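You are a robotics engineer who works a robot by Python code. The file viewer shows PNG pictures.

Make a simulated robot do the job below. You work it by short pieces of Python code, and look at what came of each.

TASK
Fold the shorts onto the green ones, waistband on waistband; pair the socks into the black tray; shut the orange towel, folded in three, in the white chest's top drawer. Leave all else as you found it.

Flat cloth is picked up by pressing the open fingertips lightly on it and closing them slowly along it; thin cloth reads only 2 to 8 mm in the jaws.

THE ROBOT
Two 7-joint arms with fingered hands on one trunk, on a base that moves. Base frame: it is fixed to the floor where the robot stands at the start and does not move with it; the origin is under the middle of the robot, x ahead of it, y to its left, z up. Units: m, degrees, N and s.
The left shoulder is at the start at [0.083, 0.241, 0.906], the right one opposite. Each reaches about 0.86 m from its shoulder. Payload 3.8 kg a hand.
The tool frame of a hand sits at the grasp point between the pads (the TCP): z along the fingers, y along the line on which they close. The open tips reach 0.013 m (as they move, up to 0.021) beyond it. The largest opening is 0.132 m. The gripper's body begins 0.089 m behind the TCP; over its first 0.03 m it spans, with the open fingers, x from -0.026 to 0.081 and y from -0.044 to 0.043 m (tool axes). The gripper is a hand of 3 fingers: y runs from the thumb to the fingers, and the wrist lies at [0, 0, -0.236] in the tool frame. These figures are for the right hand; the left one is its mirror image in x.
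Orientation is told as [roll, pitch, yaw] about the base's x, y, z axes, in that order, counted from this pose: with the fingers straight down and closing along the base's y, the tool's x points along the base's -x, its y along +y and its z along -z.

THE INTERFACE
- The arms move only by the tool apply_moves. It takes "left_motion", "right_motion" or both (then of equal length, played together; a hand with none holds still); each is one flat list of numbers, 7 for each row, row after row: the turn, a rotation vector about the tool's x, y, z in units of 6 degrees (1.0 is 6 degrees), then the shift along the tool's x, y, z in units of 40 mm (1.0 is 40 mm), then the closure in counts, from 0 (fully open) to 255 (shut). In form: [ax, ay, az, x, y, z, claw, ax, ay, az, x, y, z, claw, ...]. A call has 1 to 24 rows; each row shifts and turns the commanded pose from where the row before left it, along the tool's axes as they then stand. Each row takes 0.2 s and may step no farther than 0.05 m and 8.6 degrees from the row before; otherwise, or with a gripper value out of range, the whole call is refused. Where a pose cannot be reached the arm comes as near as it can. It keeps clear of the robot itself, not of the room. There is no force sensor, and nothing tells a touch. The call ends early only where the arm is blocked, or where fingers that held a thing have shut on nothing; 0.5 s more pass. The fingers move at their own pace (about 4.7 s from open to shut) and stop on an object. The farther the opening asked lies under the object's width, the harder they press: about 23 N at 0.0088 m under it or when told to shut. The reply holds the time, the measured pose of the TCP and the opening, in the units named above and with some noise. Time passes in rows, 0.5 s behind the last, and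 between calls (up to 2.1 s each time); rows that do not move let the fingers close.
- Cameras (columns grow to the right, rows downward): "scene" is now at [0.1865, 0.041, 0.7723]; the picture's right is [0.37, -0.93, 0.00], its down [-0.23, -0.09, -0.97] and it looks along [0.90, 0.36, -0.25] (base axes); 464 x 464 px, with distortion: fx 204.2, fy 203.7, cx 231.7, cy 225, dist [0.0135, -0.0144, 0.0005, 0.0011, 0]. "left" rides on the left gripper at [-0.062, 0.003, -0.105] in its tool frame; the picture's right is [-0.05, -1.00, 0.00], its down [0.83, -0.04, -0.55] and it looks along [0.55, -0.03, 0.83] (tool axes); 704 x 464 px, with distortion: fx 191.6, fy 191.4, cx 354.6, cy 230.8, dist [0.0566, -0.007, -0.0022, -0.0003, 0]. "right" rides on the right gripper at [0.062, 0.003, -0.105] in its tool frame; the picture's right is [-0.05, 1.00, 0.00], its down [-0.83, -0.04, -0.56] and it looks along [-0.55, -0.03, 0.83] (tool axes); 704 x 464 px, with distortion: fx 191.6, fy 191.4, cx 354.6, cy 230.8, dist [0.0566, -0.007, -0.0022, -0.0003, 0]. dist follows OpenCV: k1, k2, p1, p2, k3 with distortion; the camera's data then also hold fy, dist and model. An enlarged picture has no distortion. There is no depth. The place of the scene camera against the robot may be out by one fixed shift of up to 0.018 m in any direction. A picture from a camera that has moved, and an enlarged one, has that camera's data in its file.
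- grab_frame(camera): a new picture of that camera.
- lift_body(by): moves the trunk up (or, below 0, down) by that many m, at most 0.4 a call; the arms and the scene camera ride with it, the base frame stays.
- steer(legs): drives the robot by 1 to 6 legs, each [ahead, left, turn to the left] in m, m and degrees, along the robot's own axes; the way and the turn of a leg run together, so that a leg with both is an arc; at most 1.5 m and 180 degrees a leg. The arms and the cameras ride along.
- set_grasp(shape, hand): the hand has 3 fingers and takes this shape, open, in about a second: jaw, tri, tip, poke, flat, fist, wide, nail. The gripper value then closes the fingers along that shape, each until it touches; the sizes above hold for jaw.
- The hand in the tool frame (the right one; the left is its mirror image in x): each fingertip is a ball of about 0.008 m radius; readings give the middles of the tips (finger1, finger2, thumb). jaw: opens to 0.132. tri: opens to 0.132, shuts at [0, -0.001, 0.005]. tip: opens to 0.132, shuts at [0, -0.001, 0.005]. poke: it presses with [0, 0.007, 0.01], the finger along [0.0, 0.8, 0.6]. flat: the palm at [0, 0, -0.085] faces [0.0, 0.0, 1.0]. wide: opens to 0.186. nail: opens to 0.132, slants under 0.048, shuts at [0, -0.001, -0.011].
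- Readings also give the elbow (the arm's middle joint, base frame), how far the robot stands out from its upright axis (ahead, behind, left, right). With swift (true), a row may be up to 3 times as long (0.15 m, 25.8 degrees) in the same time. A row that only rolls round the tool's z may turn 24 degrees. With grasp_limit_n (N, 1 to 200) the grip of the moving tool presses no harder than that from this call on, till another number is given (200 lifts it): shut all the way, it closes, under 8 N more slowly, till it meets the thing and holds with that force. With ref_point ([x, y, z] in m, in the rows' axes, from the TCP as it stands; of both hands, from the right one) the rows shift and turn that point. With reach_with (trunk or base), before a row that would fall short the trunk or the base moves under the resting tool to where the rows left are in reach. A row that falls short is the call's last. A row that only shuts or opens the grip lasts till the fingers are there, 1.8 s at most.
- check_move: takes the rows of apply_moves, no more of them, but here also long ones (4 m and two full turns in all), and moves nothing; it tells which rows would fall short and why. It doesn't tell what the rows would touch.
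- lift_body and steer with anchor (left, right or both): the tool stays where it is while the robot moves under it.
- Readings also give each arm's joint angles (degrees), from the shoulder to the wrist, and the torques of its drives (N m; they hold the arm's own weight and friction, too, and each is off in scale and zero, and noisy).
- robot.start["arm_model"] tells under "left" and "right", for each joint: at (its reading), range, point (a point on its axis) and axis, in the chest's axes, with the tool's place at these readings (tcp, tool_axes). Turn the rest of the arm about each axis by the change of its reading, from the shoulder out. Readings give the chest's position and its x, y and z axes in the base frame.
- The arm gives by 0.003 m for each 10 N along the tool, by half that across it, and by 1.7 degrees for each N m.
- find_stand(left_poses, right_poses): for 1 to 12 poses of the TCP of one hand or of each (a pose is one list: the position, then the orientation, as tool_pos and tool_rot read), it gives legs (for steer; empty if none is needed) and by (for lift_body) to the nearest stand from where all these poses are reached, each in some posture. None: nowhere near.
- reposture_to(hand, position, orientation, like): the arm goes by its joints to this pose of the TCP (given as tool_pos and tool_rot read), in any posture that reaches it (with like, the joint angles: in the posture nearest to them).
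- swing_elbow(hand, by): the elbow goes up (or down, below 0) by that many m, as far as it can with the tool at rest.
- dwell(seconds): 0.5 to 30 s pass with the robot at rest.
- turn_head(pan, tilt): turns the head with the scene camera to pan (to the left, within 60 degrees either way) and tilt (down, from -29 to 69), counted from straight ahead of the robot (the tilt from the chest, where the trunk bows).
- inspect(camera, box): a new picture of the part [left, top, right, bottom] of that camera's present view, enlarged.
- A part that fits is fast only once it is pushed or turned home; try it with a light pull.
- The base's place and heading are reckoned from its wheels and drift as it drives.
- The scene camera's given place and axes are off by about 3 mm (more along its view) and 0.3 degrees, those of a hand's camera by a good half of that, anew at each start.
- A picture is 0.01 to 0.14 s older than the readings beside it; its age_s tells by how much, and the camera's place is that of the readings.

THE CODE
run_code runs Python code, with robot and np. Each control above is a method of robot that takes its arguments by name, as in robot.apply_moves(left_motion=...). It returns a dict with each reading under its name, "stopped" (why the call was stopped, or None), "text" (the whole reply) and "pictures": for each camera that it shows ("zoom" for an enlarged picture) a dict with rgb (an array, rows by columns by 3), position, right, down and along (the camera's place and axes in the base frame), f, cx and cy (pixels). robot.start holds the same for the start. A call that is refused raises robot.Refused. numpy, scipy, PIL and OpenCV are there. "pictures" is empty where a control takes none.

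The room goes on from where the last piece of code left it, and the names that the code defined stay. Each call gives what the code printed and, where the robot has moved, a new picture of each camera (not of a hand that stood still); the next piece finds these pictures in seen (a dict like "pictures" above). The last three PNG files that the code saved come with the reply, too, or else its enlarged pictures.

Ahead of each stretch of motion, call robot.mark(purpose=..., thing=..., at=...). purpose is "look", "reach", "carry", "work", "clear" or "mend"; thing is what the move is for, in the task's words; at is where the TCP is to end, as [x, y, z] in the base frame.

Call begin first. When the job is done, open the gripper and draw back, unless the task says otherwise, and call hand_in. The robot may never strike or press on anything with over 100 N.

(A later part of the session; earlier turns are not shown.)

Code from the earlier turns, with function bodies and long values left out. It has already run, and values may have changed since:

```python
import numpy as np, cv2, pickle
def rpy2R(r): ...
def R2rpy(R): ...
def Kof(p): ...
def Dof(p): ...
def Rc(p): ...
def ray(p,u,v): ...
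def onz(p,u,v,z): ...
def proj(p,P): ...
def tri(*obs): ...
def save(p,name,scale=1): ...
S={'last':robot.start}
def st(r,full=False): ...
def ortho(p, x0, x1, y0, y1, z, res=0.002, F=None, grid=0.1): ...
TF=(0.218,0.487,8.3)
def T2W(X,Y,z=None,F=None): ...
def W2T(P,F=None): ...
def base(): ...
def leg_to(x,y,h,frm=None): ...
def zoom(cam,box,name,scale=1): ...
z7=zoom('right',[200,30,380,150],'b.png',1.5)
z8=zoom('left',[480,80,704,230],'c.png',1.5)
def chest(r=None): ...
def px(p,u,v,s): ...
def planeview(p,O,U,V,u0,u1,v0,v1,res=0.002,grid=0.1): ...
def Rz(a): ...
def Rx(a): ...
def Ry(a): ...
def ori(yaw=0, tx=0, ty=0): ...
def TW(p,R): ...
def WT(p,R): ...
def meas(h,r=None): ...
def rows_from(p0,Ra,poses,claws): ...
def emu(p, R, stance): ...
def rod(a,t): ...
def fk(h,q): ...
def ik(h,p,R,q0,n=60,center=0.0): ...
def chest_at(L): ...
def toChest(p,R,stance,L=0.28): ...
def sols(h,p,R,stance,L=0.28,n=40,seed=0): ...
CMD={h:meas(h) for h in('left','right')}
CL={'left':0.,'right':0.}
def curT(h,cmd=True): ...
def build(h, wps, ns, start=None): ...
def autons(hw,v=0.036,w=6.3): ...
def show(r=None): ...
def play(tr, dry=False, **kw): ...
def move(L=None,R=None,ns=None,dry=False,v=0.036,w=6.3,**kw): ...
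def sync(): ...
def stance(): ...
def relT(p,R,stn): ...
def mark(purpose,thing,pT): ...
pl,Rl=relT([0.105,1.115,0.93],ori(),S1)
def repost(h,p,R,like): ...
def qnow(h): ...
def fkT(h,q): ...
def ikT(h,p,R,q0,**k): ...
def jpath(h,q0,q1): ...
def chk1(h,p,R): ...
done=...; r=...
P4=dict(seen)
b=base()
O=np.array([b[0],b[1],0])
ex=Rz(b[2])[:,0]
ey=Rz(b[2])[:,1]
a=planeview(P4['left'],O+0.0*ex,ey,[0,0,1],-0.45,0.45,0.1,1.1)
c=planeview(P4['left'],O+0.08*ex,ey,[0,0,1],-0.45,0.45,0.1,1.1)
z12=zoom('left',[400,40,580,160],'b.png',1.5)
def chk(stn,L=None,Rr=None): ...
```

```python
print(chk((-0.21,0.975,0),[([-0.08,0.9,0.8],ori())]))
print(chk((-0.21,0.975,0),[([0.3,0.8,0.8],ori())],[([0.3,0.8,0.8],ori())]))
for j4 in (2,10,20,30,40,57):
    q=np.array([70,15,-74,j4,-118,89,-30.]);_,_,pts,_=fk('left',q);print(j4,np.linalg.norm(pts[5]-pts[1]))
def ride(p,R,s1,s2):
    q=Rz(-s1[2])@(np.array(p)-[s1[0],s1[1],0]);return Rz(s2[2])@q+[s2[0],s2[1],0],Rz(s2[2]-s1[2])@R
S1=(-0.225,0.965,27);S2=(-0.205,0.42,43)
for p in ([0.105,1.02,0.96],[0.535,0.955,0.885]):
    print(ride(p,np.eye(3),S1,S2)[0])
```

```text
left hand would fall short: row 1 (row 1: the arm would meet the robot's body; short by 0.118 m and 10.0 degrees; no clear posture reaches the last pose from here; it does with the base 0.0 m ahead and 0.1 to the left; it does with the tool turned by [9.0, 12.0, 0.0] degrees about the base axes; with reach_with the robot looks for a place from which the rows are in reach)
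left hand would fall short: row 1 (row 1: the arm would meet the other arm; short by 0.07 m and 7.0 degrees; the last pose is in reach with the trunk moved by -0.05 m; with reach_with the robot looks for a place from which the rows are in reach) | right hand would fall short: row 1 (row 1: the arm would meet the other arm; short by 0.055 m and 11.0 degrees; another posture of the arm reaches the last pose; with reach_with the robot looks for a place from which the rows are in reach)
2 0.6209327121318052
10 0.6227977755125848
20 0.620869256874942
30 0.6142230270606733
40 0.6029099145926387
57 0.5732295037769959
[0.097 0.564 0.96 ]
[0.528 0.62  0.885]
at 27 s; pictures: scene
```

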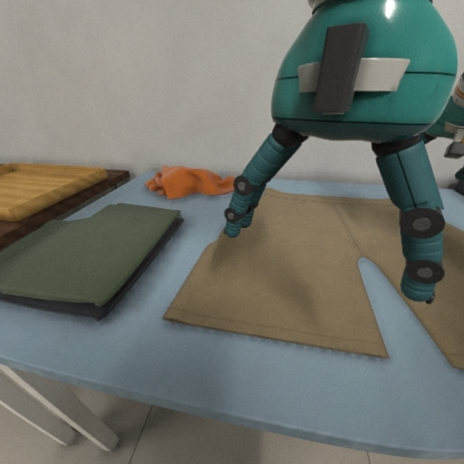

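```python
def okk(t): return 'every row' in t
for th in (20,30,40):
    o=[]
    for Ya in (0.95,0.9,0.85,0.8):
        t=chk((-0.215,Ya,th),[([0.105,1.115,0.785],ori()),([0.105,1.0,0.96],ori())],[([0.535,1.0,0.785],ori(0,28)),([0.535,0.93,0.9],ori(0,28,10))]);o.append((Ya,okk(t) or t[:5]+t[t.find('(row')+7:][:38]))
    print('pick',th,o)
    o=[]
    for Ya in (0.45,0.5,0.55,0.6):
        t=chk((-0.215,Ya,th),[([0.105,0.62,0.95],ori(10)),([0.105,0.52,0.8],ori(15,0,25))],[([0.53,0.68,0.89],ori(10,28,20)),([0.535,0.62,0.8],ori(5,28,35))]);o.append((Ya,okk(t) or t[:5]+t[t.find('(row')+7:][:38]))
    print('place',th,o)
```

```text
pick 20 [(0.95, True), (0.9, 'right the arm is stretched; short by 0.032 '), (0.85, 'right the arm is stretched; short by 0.069 '), (0.8, 'right the arm is stretched; short by 0.107 ')]
place 20 [(0.45, 'right the arm is stretched; short by 0.046 '), (0.5, True), (0.55, True), (0.6, 'left  joint 2 at its end (1 is at the shoul')]
pick 30 [(0.95, True), (0.9, True), (0.85, 'right the arm is stretched; short by 0.012 '), (0.8, 'right the arm is stretched; short by 0.045 ')]
place 30 [(0.45, True), (0.5, True), (0.55, True), (0.6, 'left  joint 2 at its end (1 is at the shoul')]
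pick 40 [(0.95, True), (0.9, True), (0.85, True), (0.8, True)]
place 40 [(0.45, True), (0.5, True), (0.55, 'left  joint 2 at its end (1 is at the shoul'), (0.6, 'left  joint 2 at its end (1 is at the shoul')]
at 27 s; pictures: scene
```

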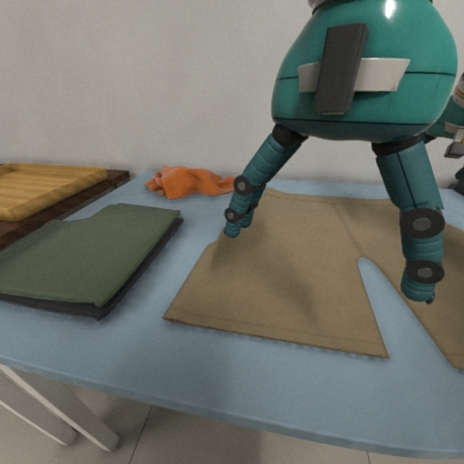

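```python
def goto(*stns,**kw):
    legs=[];frm=None
    for s in stns:
        w=list(T2W(s[0],s[1]))+[s[2]+TF[2]];legs.append(leg_to(*w,frm=frm));frm=w
    b0=base();r=robot.steer(legs=legs,**kw);S['last']=r;b1=base()
    anc=kw.get('anchor')
    for h in CMD:
        if anc in(h,'both'): continue
        CMD[h]=ride(*CMD[h],b0,b1)
    show();return r
def head(pan,tilt):
    r=robot.turn_head(pan=pan,tilt=tilt);S['last']=r;return r
S1=(-0.22,0.85,35)
mark('reach','the shorts',[0.105,1.115,0.79])
head(-20,32)
r=goto(S1)
```

```text
t 30.7 stopped None stance [-0.217  0.851] 35.7 trunk [-0.478, 0.004]
  left [0.089 1.049 0.93 ] dev mm [-1.6 -2.9  0.2] deg [-0.2  0.2  0.2] w 0.1319 q [104  33 -89 106 -84  74 -23]
  right [0.489 1.008 0.92 ] dev mm [-1.9 -1.9  0.5] deg [-0.1 -0.1  0.4] w 0.0753 q [ 82  52 -77  78  54 -68 -13]
at 31 s; pictures: scene, right, left
```

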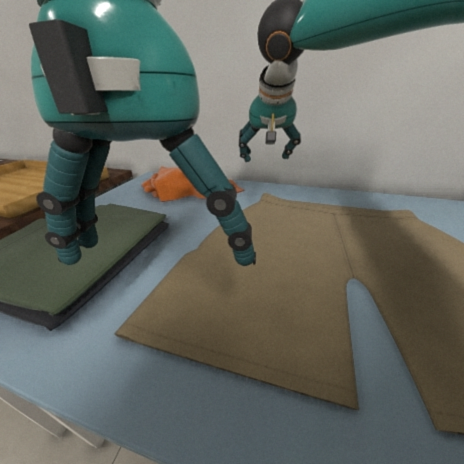

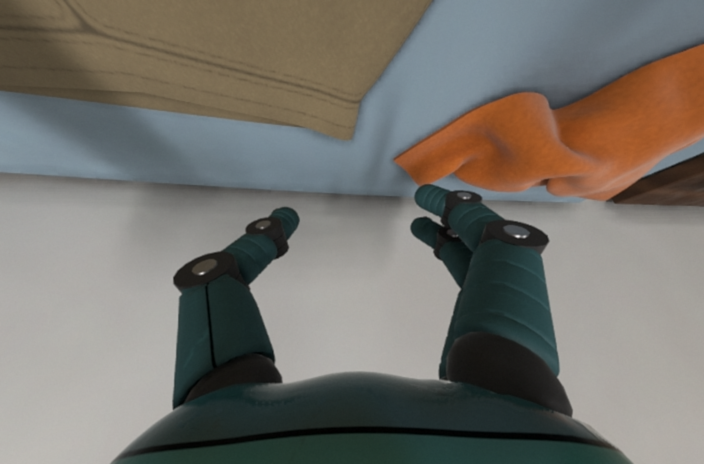

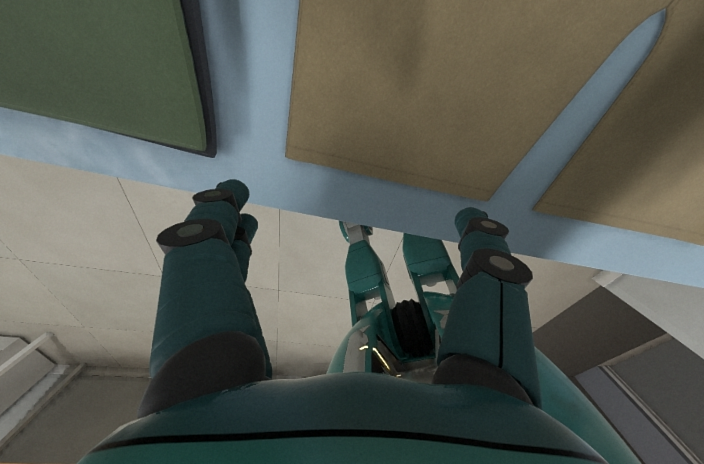

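```python
sync();P5=dict(seen)
z13=zoom('left',[240,110,360,190],'a.png',1.5)
z14=zoom('right',[300,80,420,160],'b.png',1.5)
save(np.hstack([ortho(P5['left'],0,0.3,0.7,1.3,0.774,0.001,F=TF,grid=0.05),ortho(P5['right'],0.4,0.7,0.75,1.15,0.776,0.001,F=TF,grid=0.05)]),'c.png')
```

```text
at 31 s; pictures: a.png, b.png, c.png
```

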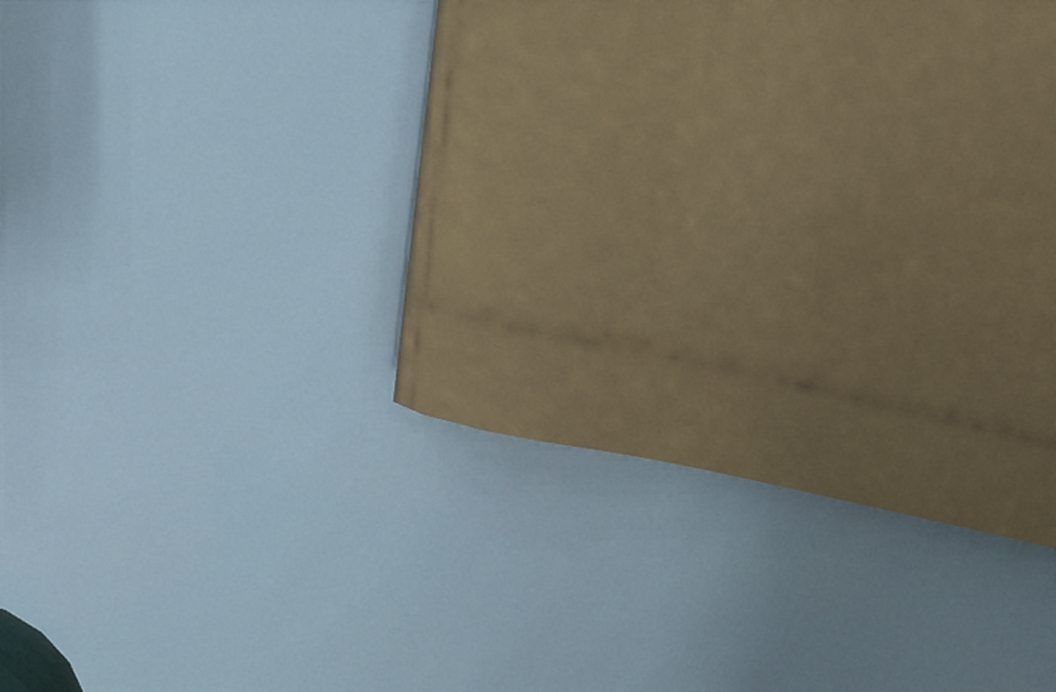

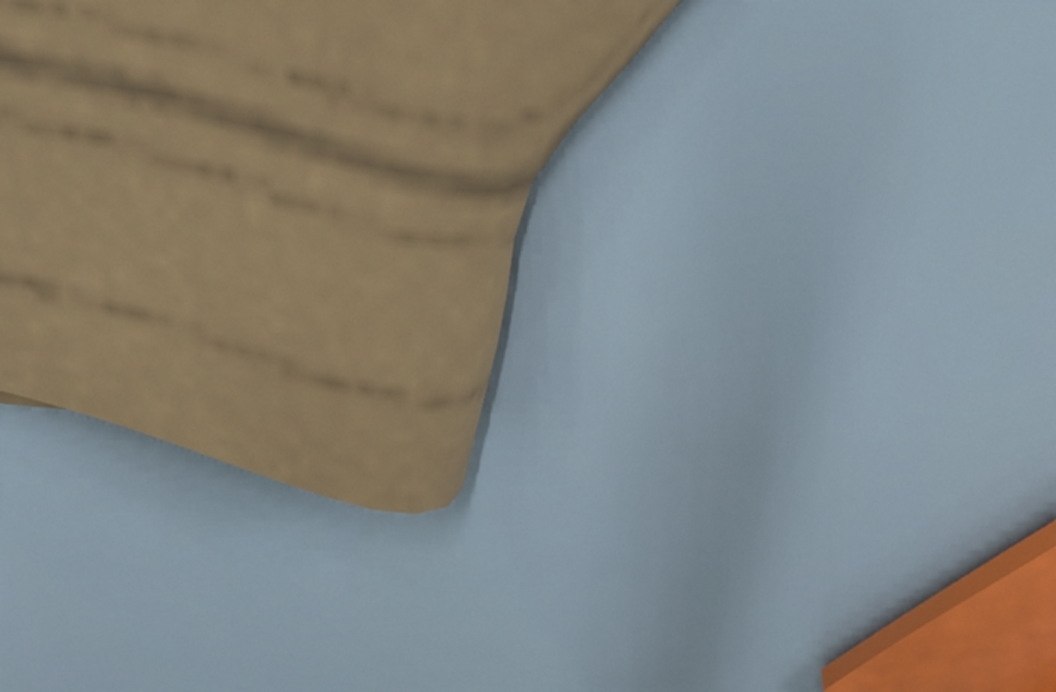

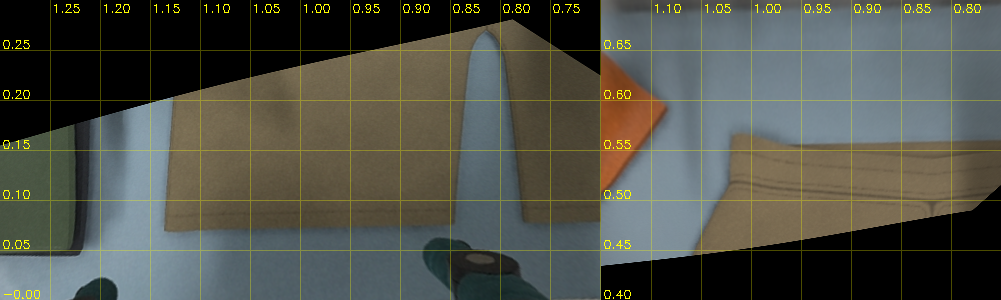

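```python
def refit(pairs):
    # pairs: (present table-frame measure, true table-frame place)
    global TF
    A=np.array([T2W(*a[:2]) for a,b in pairs]);B=np.array([b[:2] for a,b in pairs],float)
    a=A-A.mean(0);b=B-B.mean(0);th=np.arctan2((b[:,0]*a[:,1]-b[:,1]*a[:,0]).sum(),(a*b).sum())
    o=A.mean(0)-Rz(np.degrees(th))[:2,:2]@B.mean(0);TF=(o[0],o[1],np.degrees(th));print('TF',TF,np.array([W2T(x) for x in A])-B)
refit([((0.070,1.135),(0.075,1.131)),((0.078,0.777),(0.076,0.777)),((0.515,1.023),(0.519,1.016)),((0.495,0.82),(0.497,0.814)),((0.592,1.086),(0.600,1.076))])
for n,o,z in (('hem',px(z13,394,401,1.5),0.776),('seam',px(z13,437,0,1.5),0.776),('wb low',px(z14,537,178,1.5),0.78),('wb top',px(z14,462,490,1.5),0.783)): print(n,W2T(onz(*o,z)).round(4))
def claw(w): return float(np.clip(round(255*(1-w/0.132)),0,255))
def tips(h,w):
    s=1 if h=='right' else -1;y=w/2+0.008
    return np.array([[0.012*s,y-0.001,0.005],[-0.012*s,y-0.001,0.005],[0,-y-0.001,0.0045]])
def tipsT(h,cmd=False):
    p,R=curT(h,cmd);return p+np.array(S['last'][h+'_fingertips'])@R.T
def bythumb(h,P,R,w): return np.array(P)-R@tips(h,w)[2]
W0=0.045
RL=Rx(-2)@ori(4);RR=Rx(2.5)@ori(0,28)
pL=bythumb('left',[0.104,1.080,0.774+0.008+0.006],RL,W0);pR=bythumb('right',[0.536,0.964,0.774+0.008+0.007],RR,W0)
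print(pL+tips('left',W0)@RL.T,pR+tips('right',W0)@RR.T)
a=dict(L=[(pL+[0,0,0.035],RL,claw(W0)),(pL,RL,None)],R=[(pR+[-0.005,0,0.035],RR,claw(W0)),(pR,RR,None)],ns=[13,4])
move(**a,dry=True)
mark('reach','the shorts',pL)
r=move(**a)
for h in CMD: print(h,tipsT(h).round(4),r[h+'_joint torques'])
```

```text
TF (np.float64(0.22882299178975962), np.float64(0.48882678925604184), np.float64(9.153051274586321)) [[ 0.001  0.003]
 [ 0.003 -0.001]
 [ 0.    -0.001]
 [-0.001 -0.002]
 [-0.003  0.001]]
hem [0.076 1.134 0.776]
seam [0.128 1.13  0.776]
wb low [0.518 1.015 0.78 ]
wb top [0.56  1.011 0.783]
[[0.112 1.142 0.785]
 [0.088 1.14  0.785]
 [0.104 1.08  0.788]] [[0.526 1.025 0.786]
 [0.547 1.025 0.797]
 [0.536 0.964 0.789]]
every row is in reach
t 34.8 stopped None stance [-0.215  0.854] 34.8 trunk [-0.478, 0.004]
  left [0.102 1.111 0.793] dev mm [-0.  -0.7  2.1] deg [ 0.3 -0.1 -0.2] w 0.0445 q [ 89  33 -97  95 -96  64 -40]
  right [0.534 0.995 0.794] dev mm [ 0.  -0.6  0.2] deg [0.2 0.1 0.1] w 0.0457 q [ 75  34 -74  40  60 -56 -23]
left [[0.112 1.141 0.787]
 [0.088 1.14  0.787]
 [0.103 1.08  0.791]] [14.18, 2.83, 4.86, 0.0, -0.01, -0.17, 0.11]
right [[0.526 1.025 0.786]
 [0.547 1.025 0.797]
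 [0.536 0.963 0.79 ]] [21.68, 7.06, 2.57, -0.16, -0.12, 0.05, -0.04]
at 35 s; pictures: scene, right, left
```

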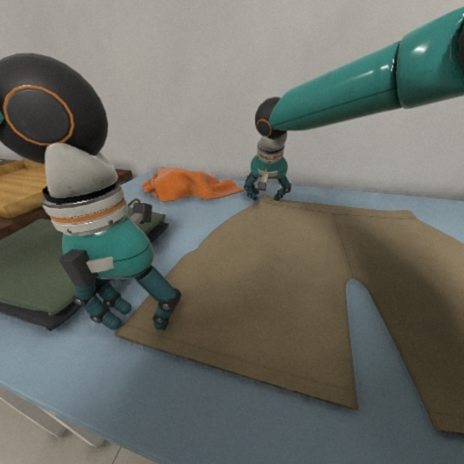

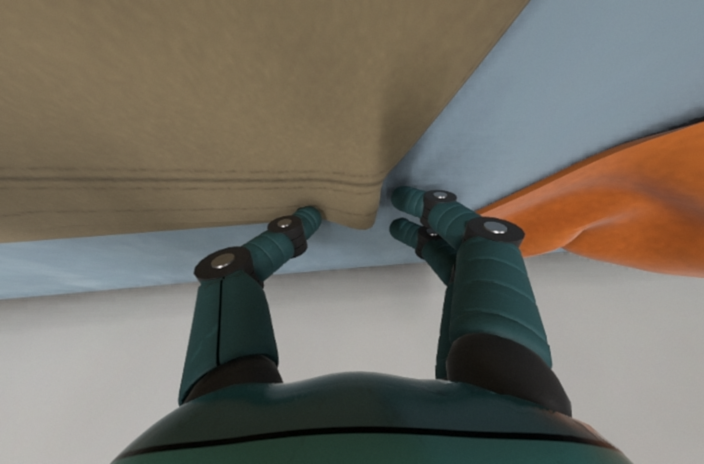

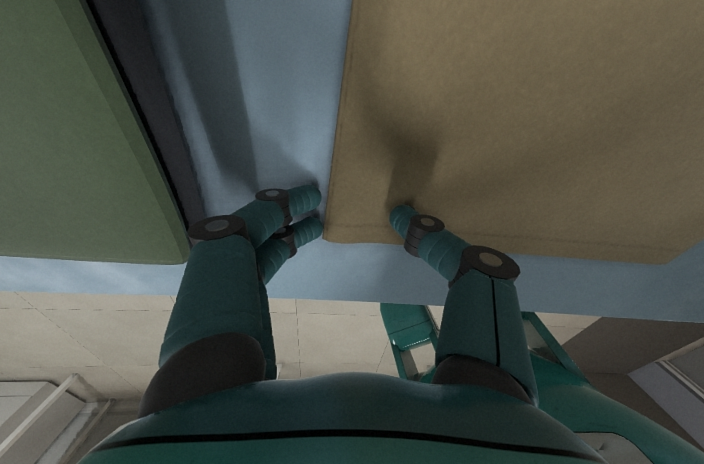

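```python
q1=zoom('left',[270,150,450,270],'a.png',1.5)
q2=zoom('right',[270,150,450,270],'b.png',1.5)
q3=zoom('scene',[80,260,190,370],'c.png',2)
r=robot.grab_frame(camera='scene');print([k for k in r]);print(S['last']['left_fingertips'],S['last']['right_fingertips'])
```

```text
['stopped', 'text', 'taken', 'pictures']
[[-0.0123, 0.0293, 0.0054], [0.0116, 0.0302, 0.0055], [0.0008, -0.0312, 0.0033]] [[0.0113, 0.0297, 0.005], [-0.0124, 0.0308, 0.0049], [-0.0007, -0.0321, 0.0041]]
at 35 s; pictures: a.png, b.png, c.png
```

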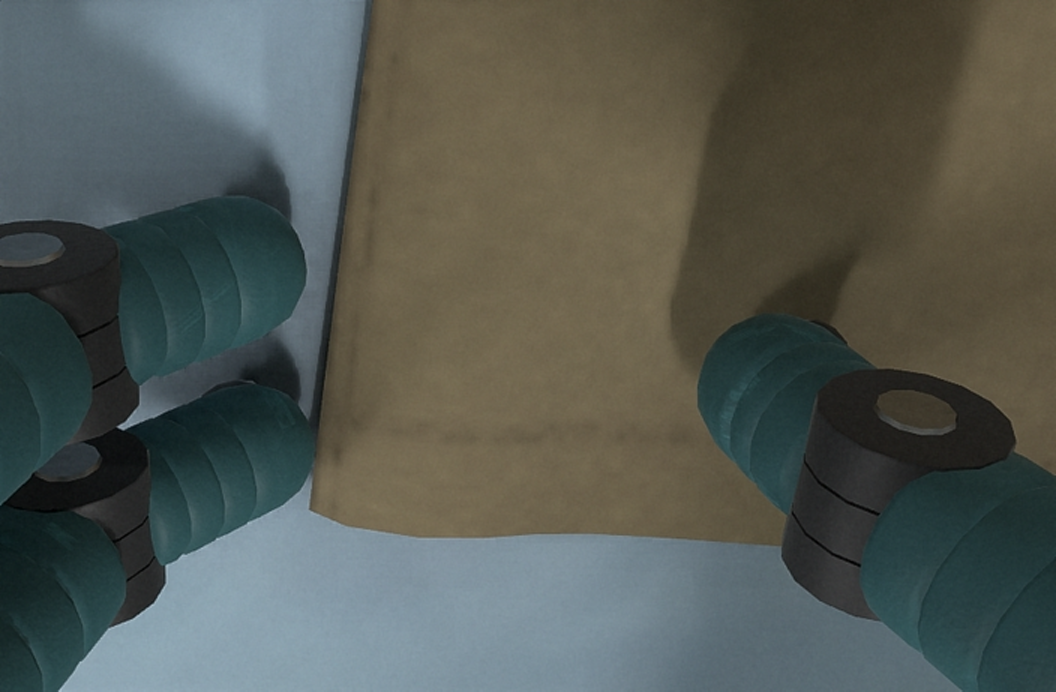

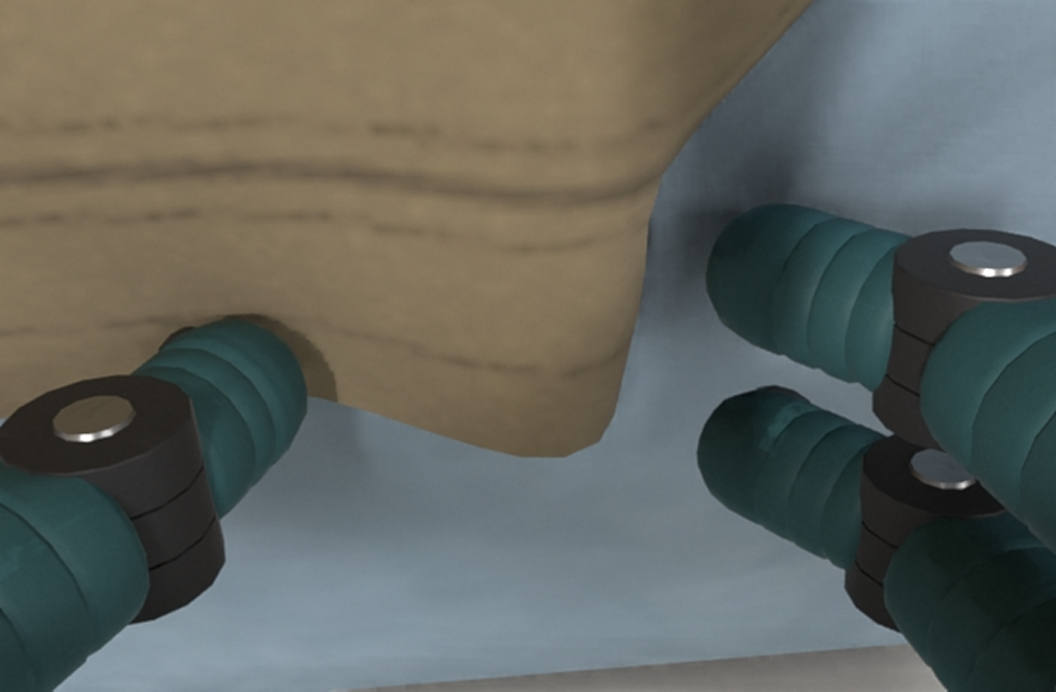

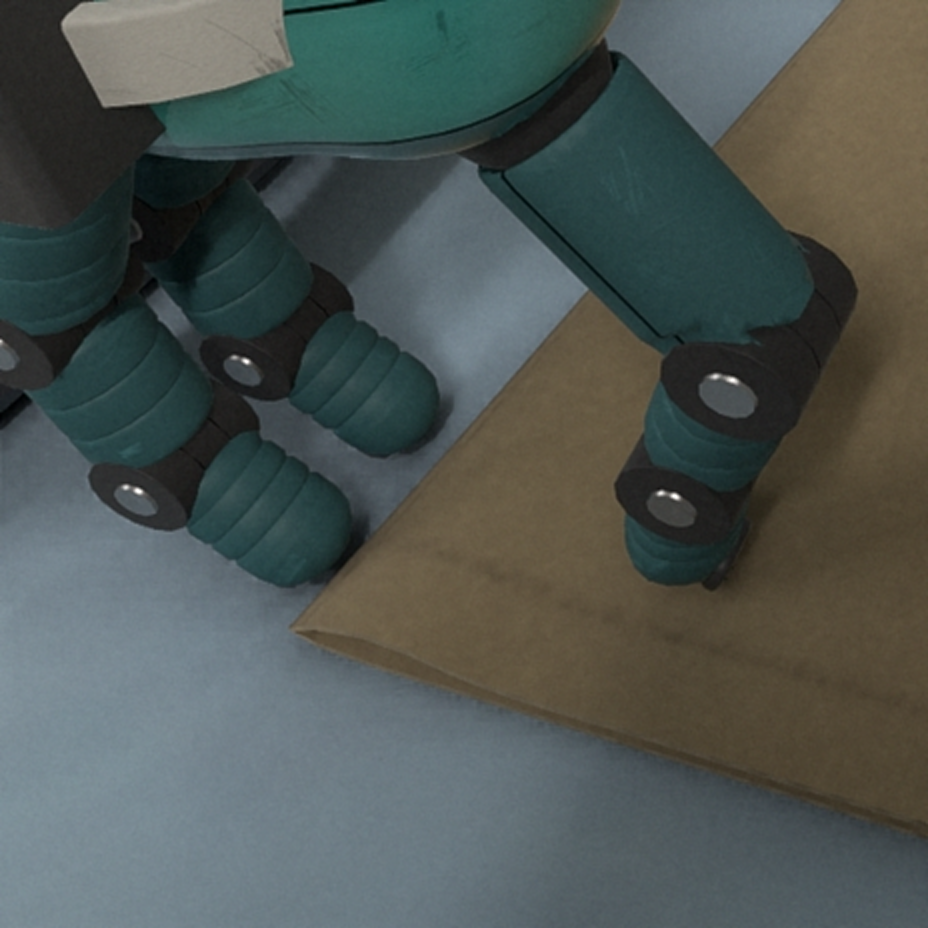

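```python
ZT=0.779
def closing(hs,dz={},shift={},n=9,hold=3,**kw):
    tr={}
    for h in hs:
        p,R=curT(h);p=p+[0,0,dz.get(h,0)];sh=np.array(shift.get(h,[0,0,0]),float);c0=CL[h]
        ps=[(p,R)]+[(p+sh*min(1,(i+1)/n),R) for i in range(n+hold)]
        cs=[c0]+[round(c0+(255-c0)*(i+1)/n) for i in range(n)]+[255]*hold
        cs=[c if c<=230 else 255 for c in cs]
        tr[h]=(ps,cs)
    return play(tr,**kw)
mark('work','the shorts',pL)
r=closing(['left','right'],dz={'right':-0.0025},shift={'left':[0,-0.012,0],'right':[0,-0.010,0]})
for h in CMD: print(h,tipsT(h).round(4),r[h+'_joint torques'])
q3=zoom('scene',[80,260,190,370],'c.png',2)
q1=zoom('left',[270,150,450,270],'a.png',1.2)
q2=zoom('right',[270,150,450,270],'b.png',1.2)
```

```text
t 37.4 stopped None stance [-0.215  0.854] 34.8 trunk [-0.478, 0.004]
  left [0.101 1.099 0.792] dev mm [-0.4 -0.2  0.3] deg [ 0.1 -0.1 -0.2] w 0.0082 q [ 89  32 -97  95 -96  64 -38]
  right [0.535 0.987 0.794] dev mm [0.7 1.8 1.9] deg [0.2 0.1 0.1] w 0.0071 q [ 74  36 -74  43  59 -56 -22]
left [[0.112 1.106 0.789]
 [0.089 1.104 0.789]
 [0.102 1.094 0.792]] [15.9, 3.88, 6.55, 0.64, 0.15, 0.07, 0.05]
right [[0.526 0.996 0.786]
 [0.546 0.994 0.797]
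 [0.535 0.982 0.793]] [19.19, 8.45, 2.0, -0.45, -0.22, -0.3, -0.06]
at 37 s; pictures: scene, right, left, c.png, a.png, b.png
```

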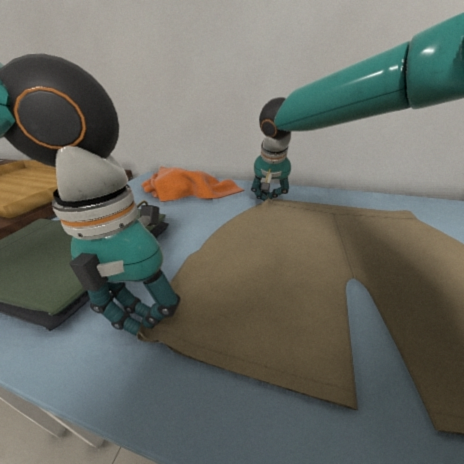

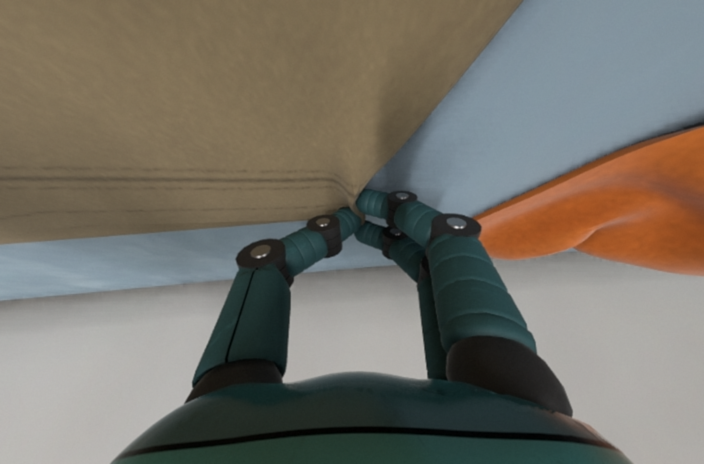

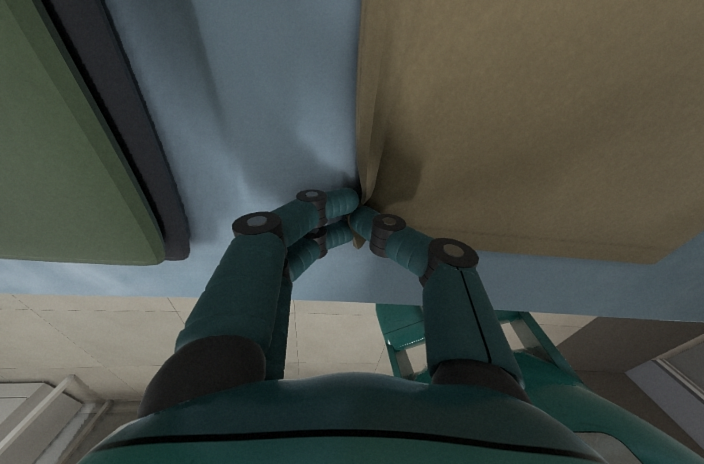

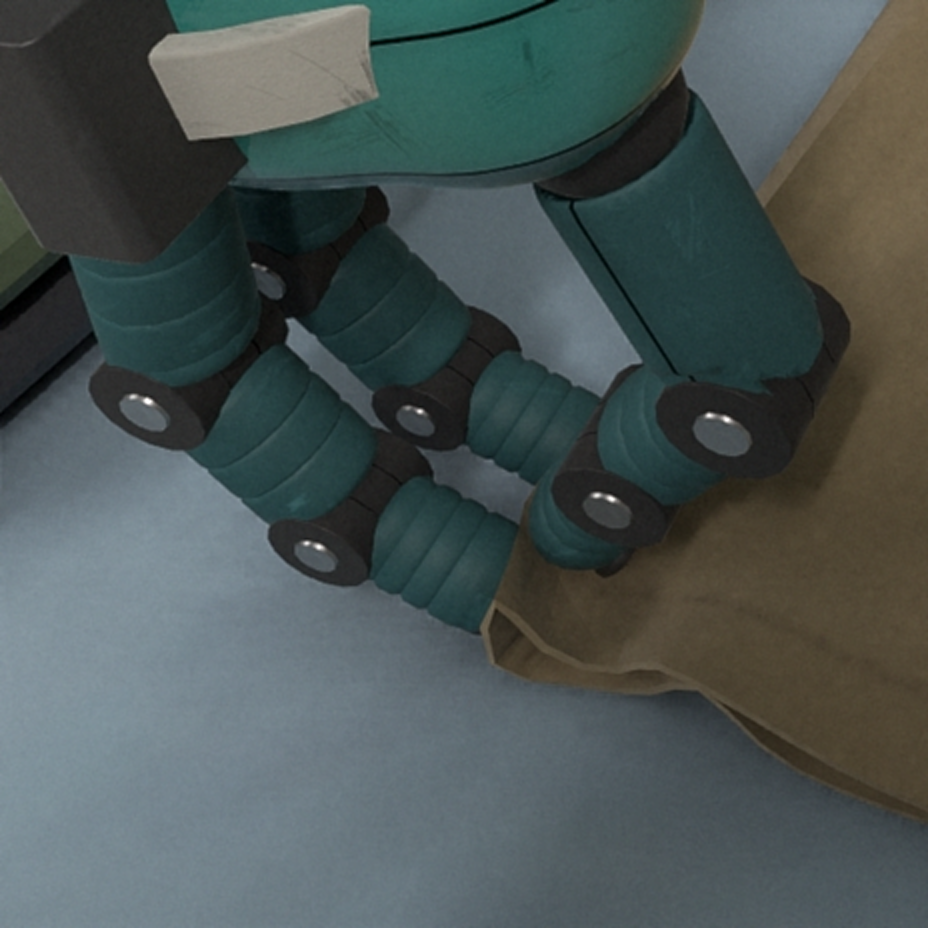

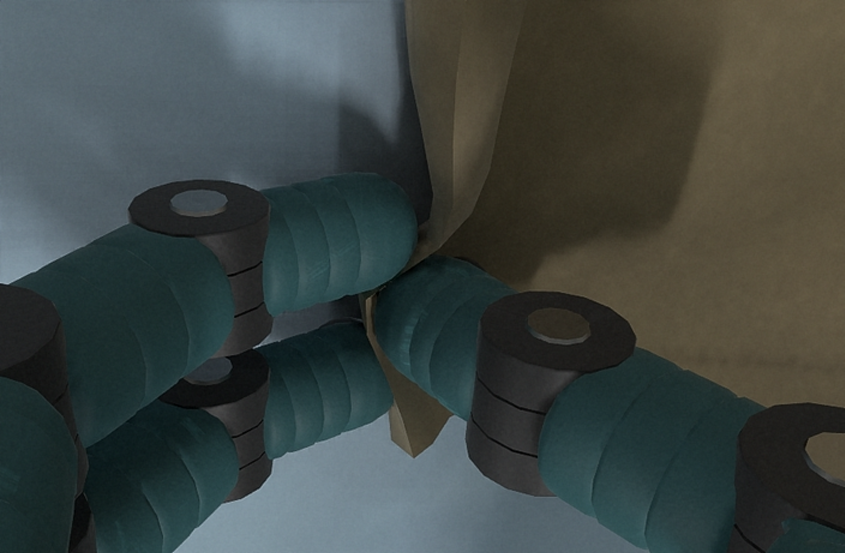

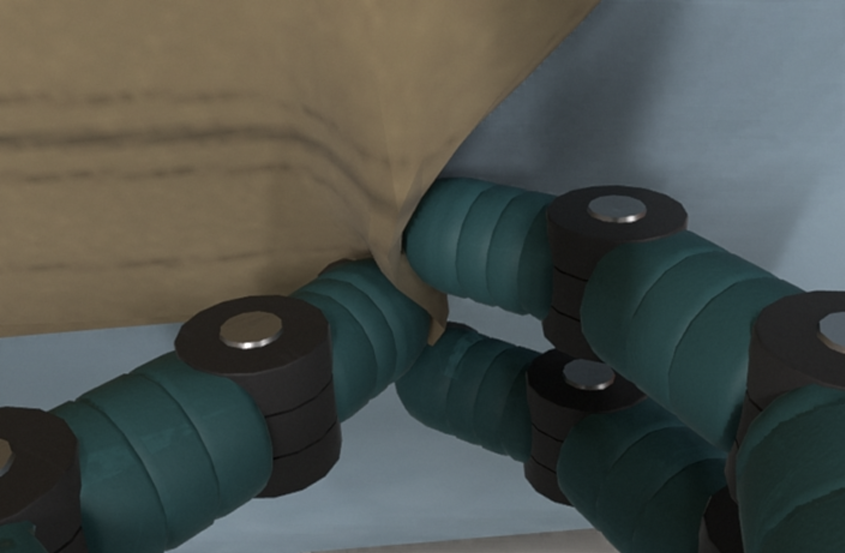

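```python
a=dict(L=[([0.102,1.075,0.85],ori(4,0,4),None),([0.104,1.02,0.935],ori(5,0,9),None),([0.106,0.96,0.99],ori(6,0,14),None)],
       R=[([0.535,0.98,0.825],ori(0,28,4),None),([0.535,0.963,0.865],ori(0,28,9),None),([0.535,0.942,0.895],ori(0,28,14),None)],ns=[4,4,4])
move(**a,dry=True)
mark('work','the shorts',[0.104,0.52,0.8])
r=move(**a)
```

```text
every row is in reach
t 40.3 stopped None stance [-0.215  0.854] 34.8 trunk [-0.478, 0.004]
  left [0.106 0.959 0.991] dev mm [-0.3 -0.8  0.5] deg [-0.1 -0.1 -0.1] w 0.0082 q [117  14 -85  96 -80  88 -16]
  right [0.535 0.941 0.894] dev mm [-0.2 -0.8 -0.8] deg [-0.3  0.2 -0.1] w 0.0041 q [ 73  60 -69  72  65 -56 -19]
at 41 s; pictures: scene, right, left
```

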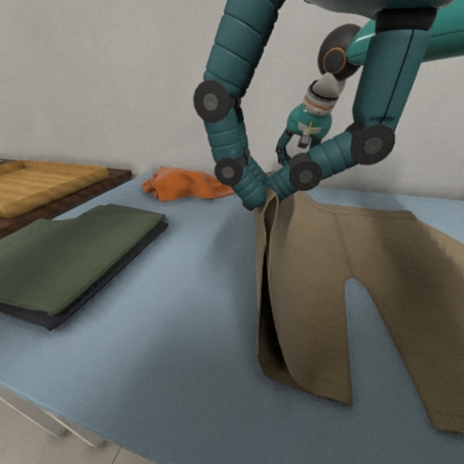

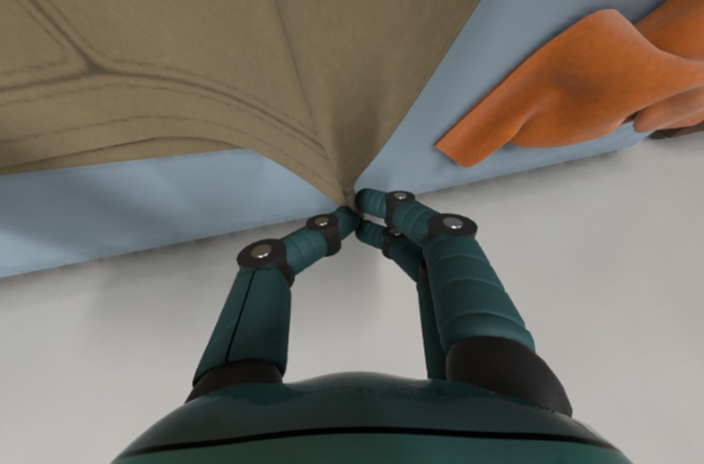

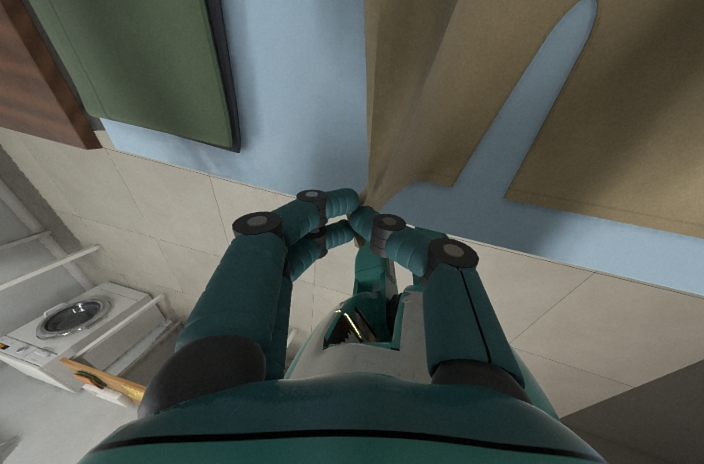

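```python
q2=zoom('right',[280,160,430,260],'b.png',1.2)
s1=stance();S2=(-0.207,0.545,38.5)
for h in CMD: print(h,ride(*curT(h),s1,S2)[0])
pl_,Rl_=ride(*curT('left'),s1,S2);pr_,Rr_=ride(*curT('right'),s1,S2)
for S2 in ((-0.207,0.545,38.5),(-0.207,0.53,38.5),(-0.215,0.53,36)):
  for ty in (20,30,40):
    print(S2,ty,chk(S2,[([0.105,0.58,0.92],ori(10,0,ty*0.7)),([0.105,0.51,0.805],ori(5,0,ty))],[([0.535,0.64,0.86],ori(3,28,25)),([0.535,0.62,0.81],ori(3,28,40))])[:130])
```

```text
left [0.107 0.671 0.99 ]
right [0.536 0.681 0.895]
(-0.207, 0.545, 38.5) 20 left hand would fall short: row 2 (row 2: joint 2 at its end (1 is at the shoulder); short by 0.017 m and 1.0 degrees; the last po
(-0.207, 0.545, 38.5) 30 left hand would fall short: row 2 (row 2: joint 2 at its end (1 is at the shoulder); short by 0.054 m and 4.0 degrees; no clear po
(-0.207, 0.545, 38.5) 40 left hand would fall short: row 2 (row 2: joint 2 at its end (1 is at the shoulder); short by 0.086 m and 8.0 degrees; no clear po
(-0.207, 0.53, 38.5) 20 every row is in reach
(-0.207, 0.53, 38.5) 30 left hand would fall short: row 2 (row 2: joint 2 at its end (1 is at the shoulder); short by 0.041 m and 3.0 degrees; no clear po
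(-0.207, 0.53, 38.5) 40 left hand would fall short: row 2 (row 2: joint 2 at its end (1 is at the shoulder); short by 0.073 m and 7.0 degrees; no clear po
(-0.215, 0.53, 36) 20 every row is in reach
(-0.215, 0.53, 36) 30 left hand would fall short: row 2 (row 2: the arm would meet the robot's body; short by 0.035 m and 3.0 degrees; no clear posture 
(-0.215, 0.53, 36) 40 left hand would fall short: row 2 (row 2: joint 2 at its end (1 is at the shoulder); short by 0.067 m and 6.0 degrees; no clear po
at 42 s; pictures: scene, b.png
```

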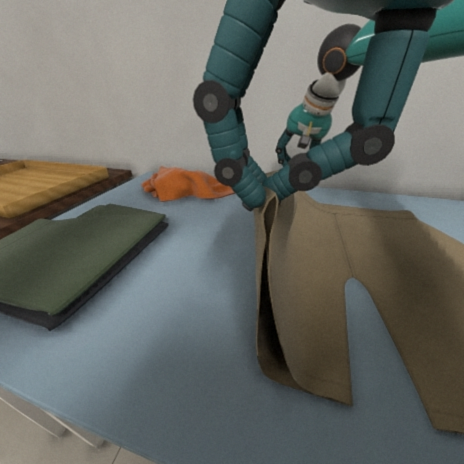

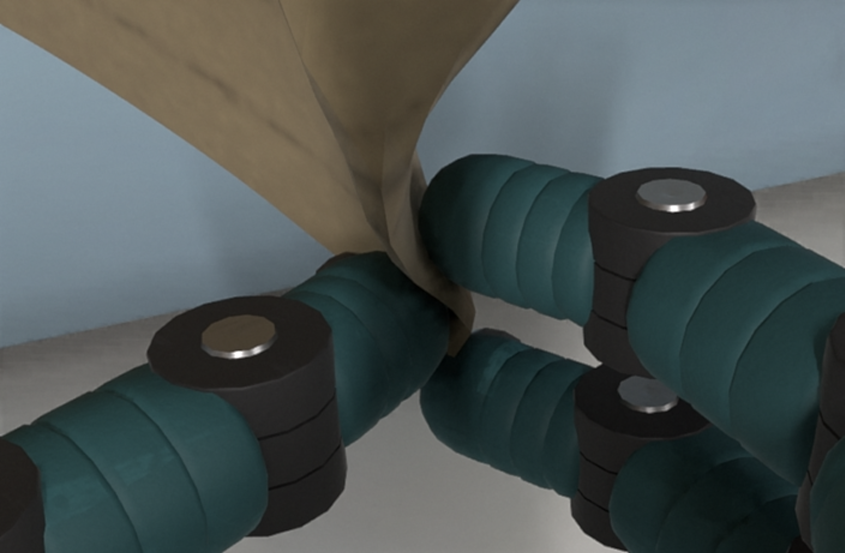

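```python
S2=(-0.21,0.52,39.8)
for h in CMD: print(h,ride(*curT(h),s1,S2)[0])
t=chk(S2,[([0.105,0.58,0.92],ori(10,0,14)),([0.105,0.51,0.805],ori(5,0,16))],[([0.535,0.64,0.86],ori(3,28,20)),([0.535,0.62,0.81],ori(3,28,25))]);print(t)
if okk(t):
    r=goto(S2)
```

```text
left [0.101 0.653 0.99 ]
right [0.53  0.673 0.895]
every row is in reach
t 44.9 stopped None stance [-0.204  0.521] 39.9 trunk [-0.478, 0.004]
  left [0.103 0.653 0.99 ] dev mm [-4.2 -2.2  0. ] deg [-0.1 -0.1 -0.2] w 0.0066 q [117  14 -85  96 -80  88 -16]
  right [0.532 0.672 0.894] dev mm [-3.7 -3.1 -0.5] deg [-0.3  0.1 -0.3] w 0.0039 q [ 73  60 -69  72  65 -56 -19]
at 45 s; pictures: scene, right, left
```

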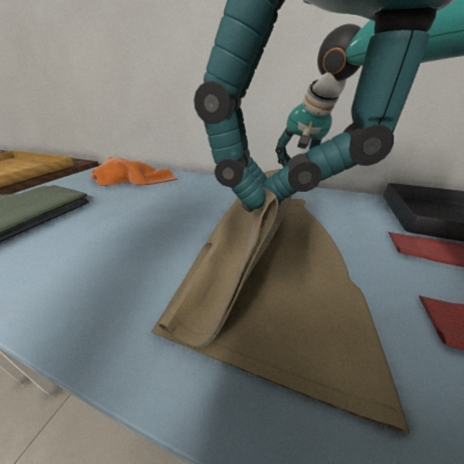

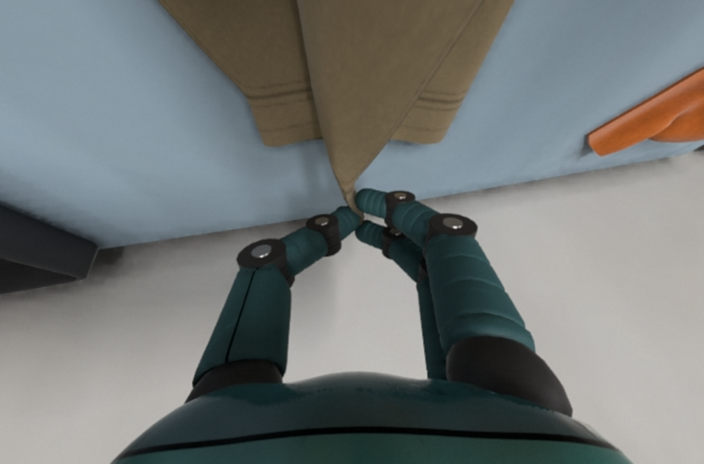

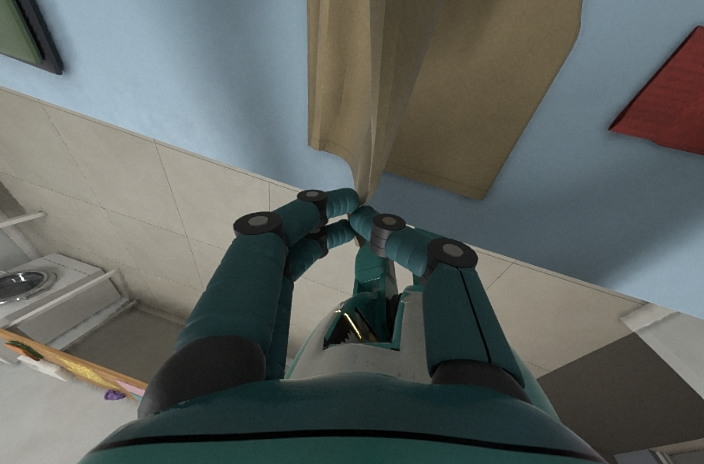

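```python
sync();P6=dict(seen)
save(np.hstack([ortho(P6['left'],-0.05,0.35,0.35,0.95,0.781,0.001,F=TF,grid=0.05),ortho(P6['right'],0.3,0.7,0.5,0.95,0.783,0.001,F=TF,grid=0.05)]),'c.png')
print(W2T(onz(P6['left'],484,200,0.781)),W2T(onz(P6['right'],262,146,0.79)),W2T(onz(P6['right'],247,98,0.783)),W2T(onz(P6['right'],587,136,0.781)))
q=zoom('scene',[120,160,420,460],'a.png',2)
```

```text
[0.084 0.495 0.781] [0.554 0.616 0.79 ] [0.519 0.617 0.783] [0.596 1.075 0.781]
at 45 s; pictures: c.png, a.png
```

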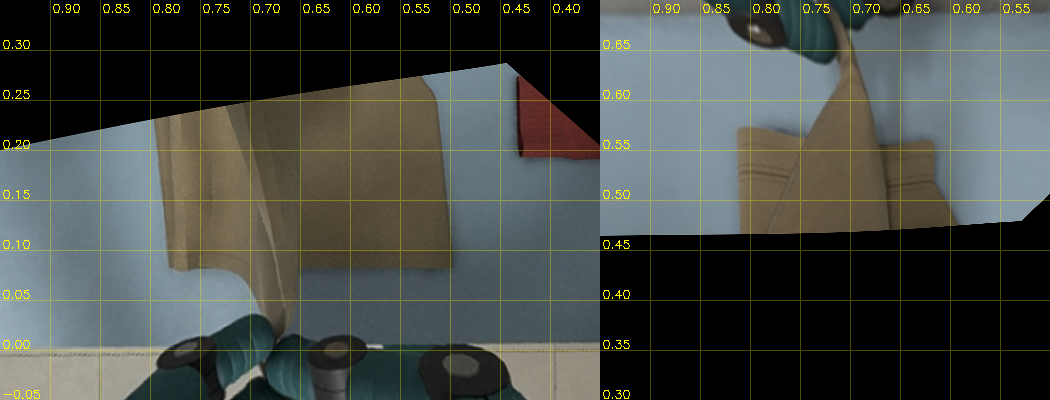

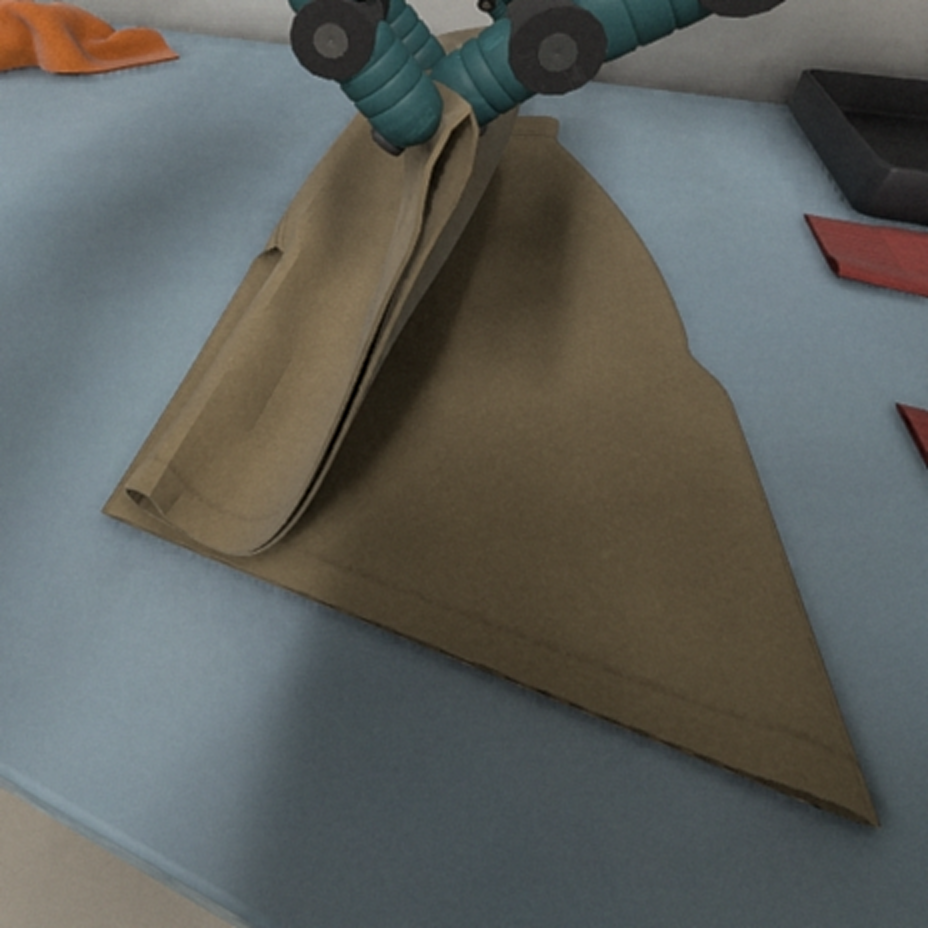

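```python
a=dict(L=[([0.108,0.585,0.925],ori(8,0,15),None),([0.111,0.53,0.85],ori(2,0,16),None),([0.112,0.512,0.812],ori(-3,0,16),None)],
       R=[([0.534,0.655,0.865],ori(3,28,18),None),([0.536,0.640,0.835],ori(2,28,22),None),([0.537,0.633,0.814],ori(1,28,24),None)],ns=[4,4,3])
move(**a,dry=True)
r=move(**a)
q=zoom('scene',[200,160,464,464],'a.png',2)
```

```text
every row is in reach
t 48.1 stopped None stance [-0.204  0.521] 39.9 trunk [-0.478, 0.004]
  left [0.112 0.512 0.813] dev mm [-0.5 -0.1  0.7] deg [-0.2  0.1  0. ] w 0.0066 q [107 -20 -98  68 -89  79 -23]
  right [0.537 0.633 0.815] dev mm [-0.3 -0.1  0.9] deg [ 0.1 -0.3  0.3] w 0.0039 q [ 59  62 -66  73  60 -38 -15]
at 49 s; pictures: scene, right, left, a.png
```

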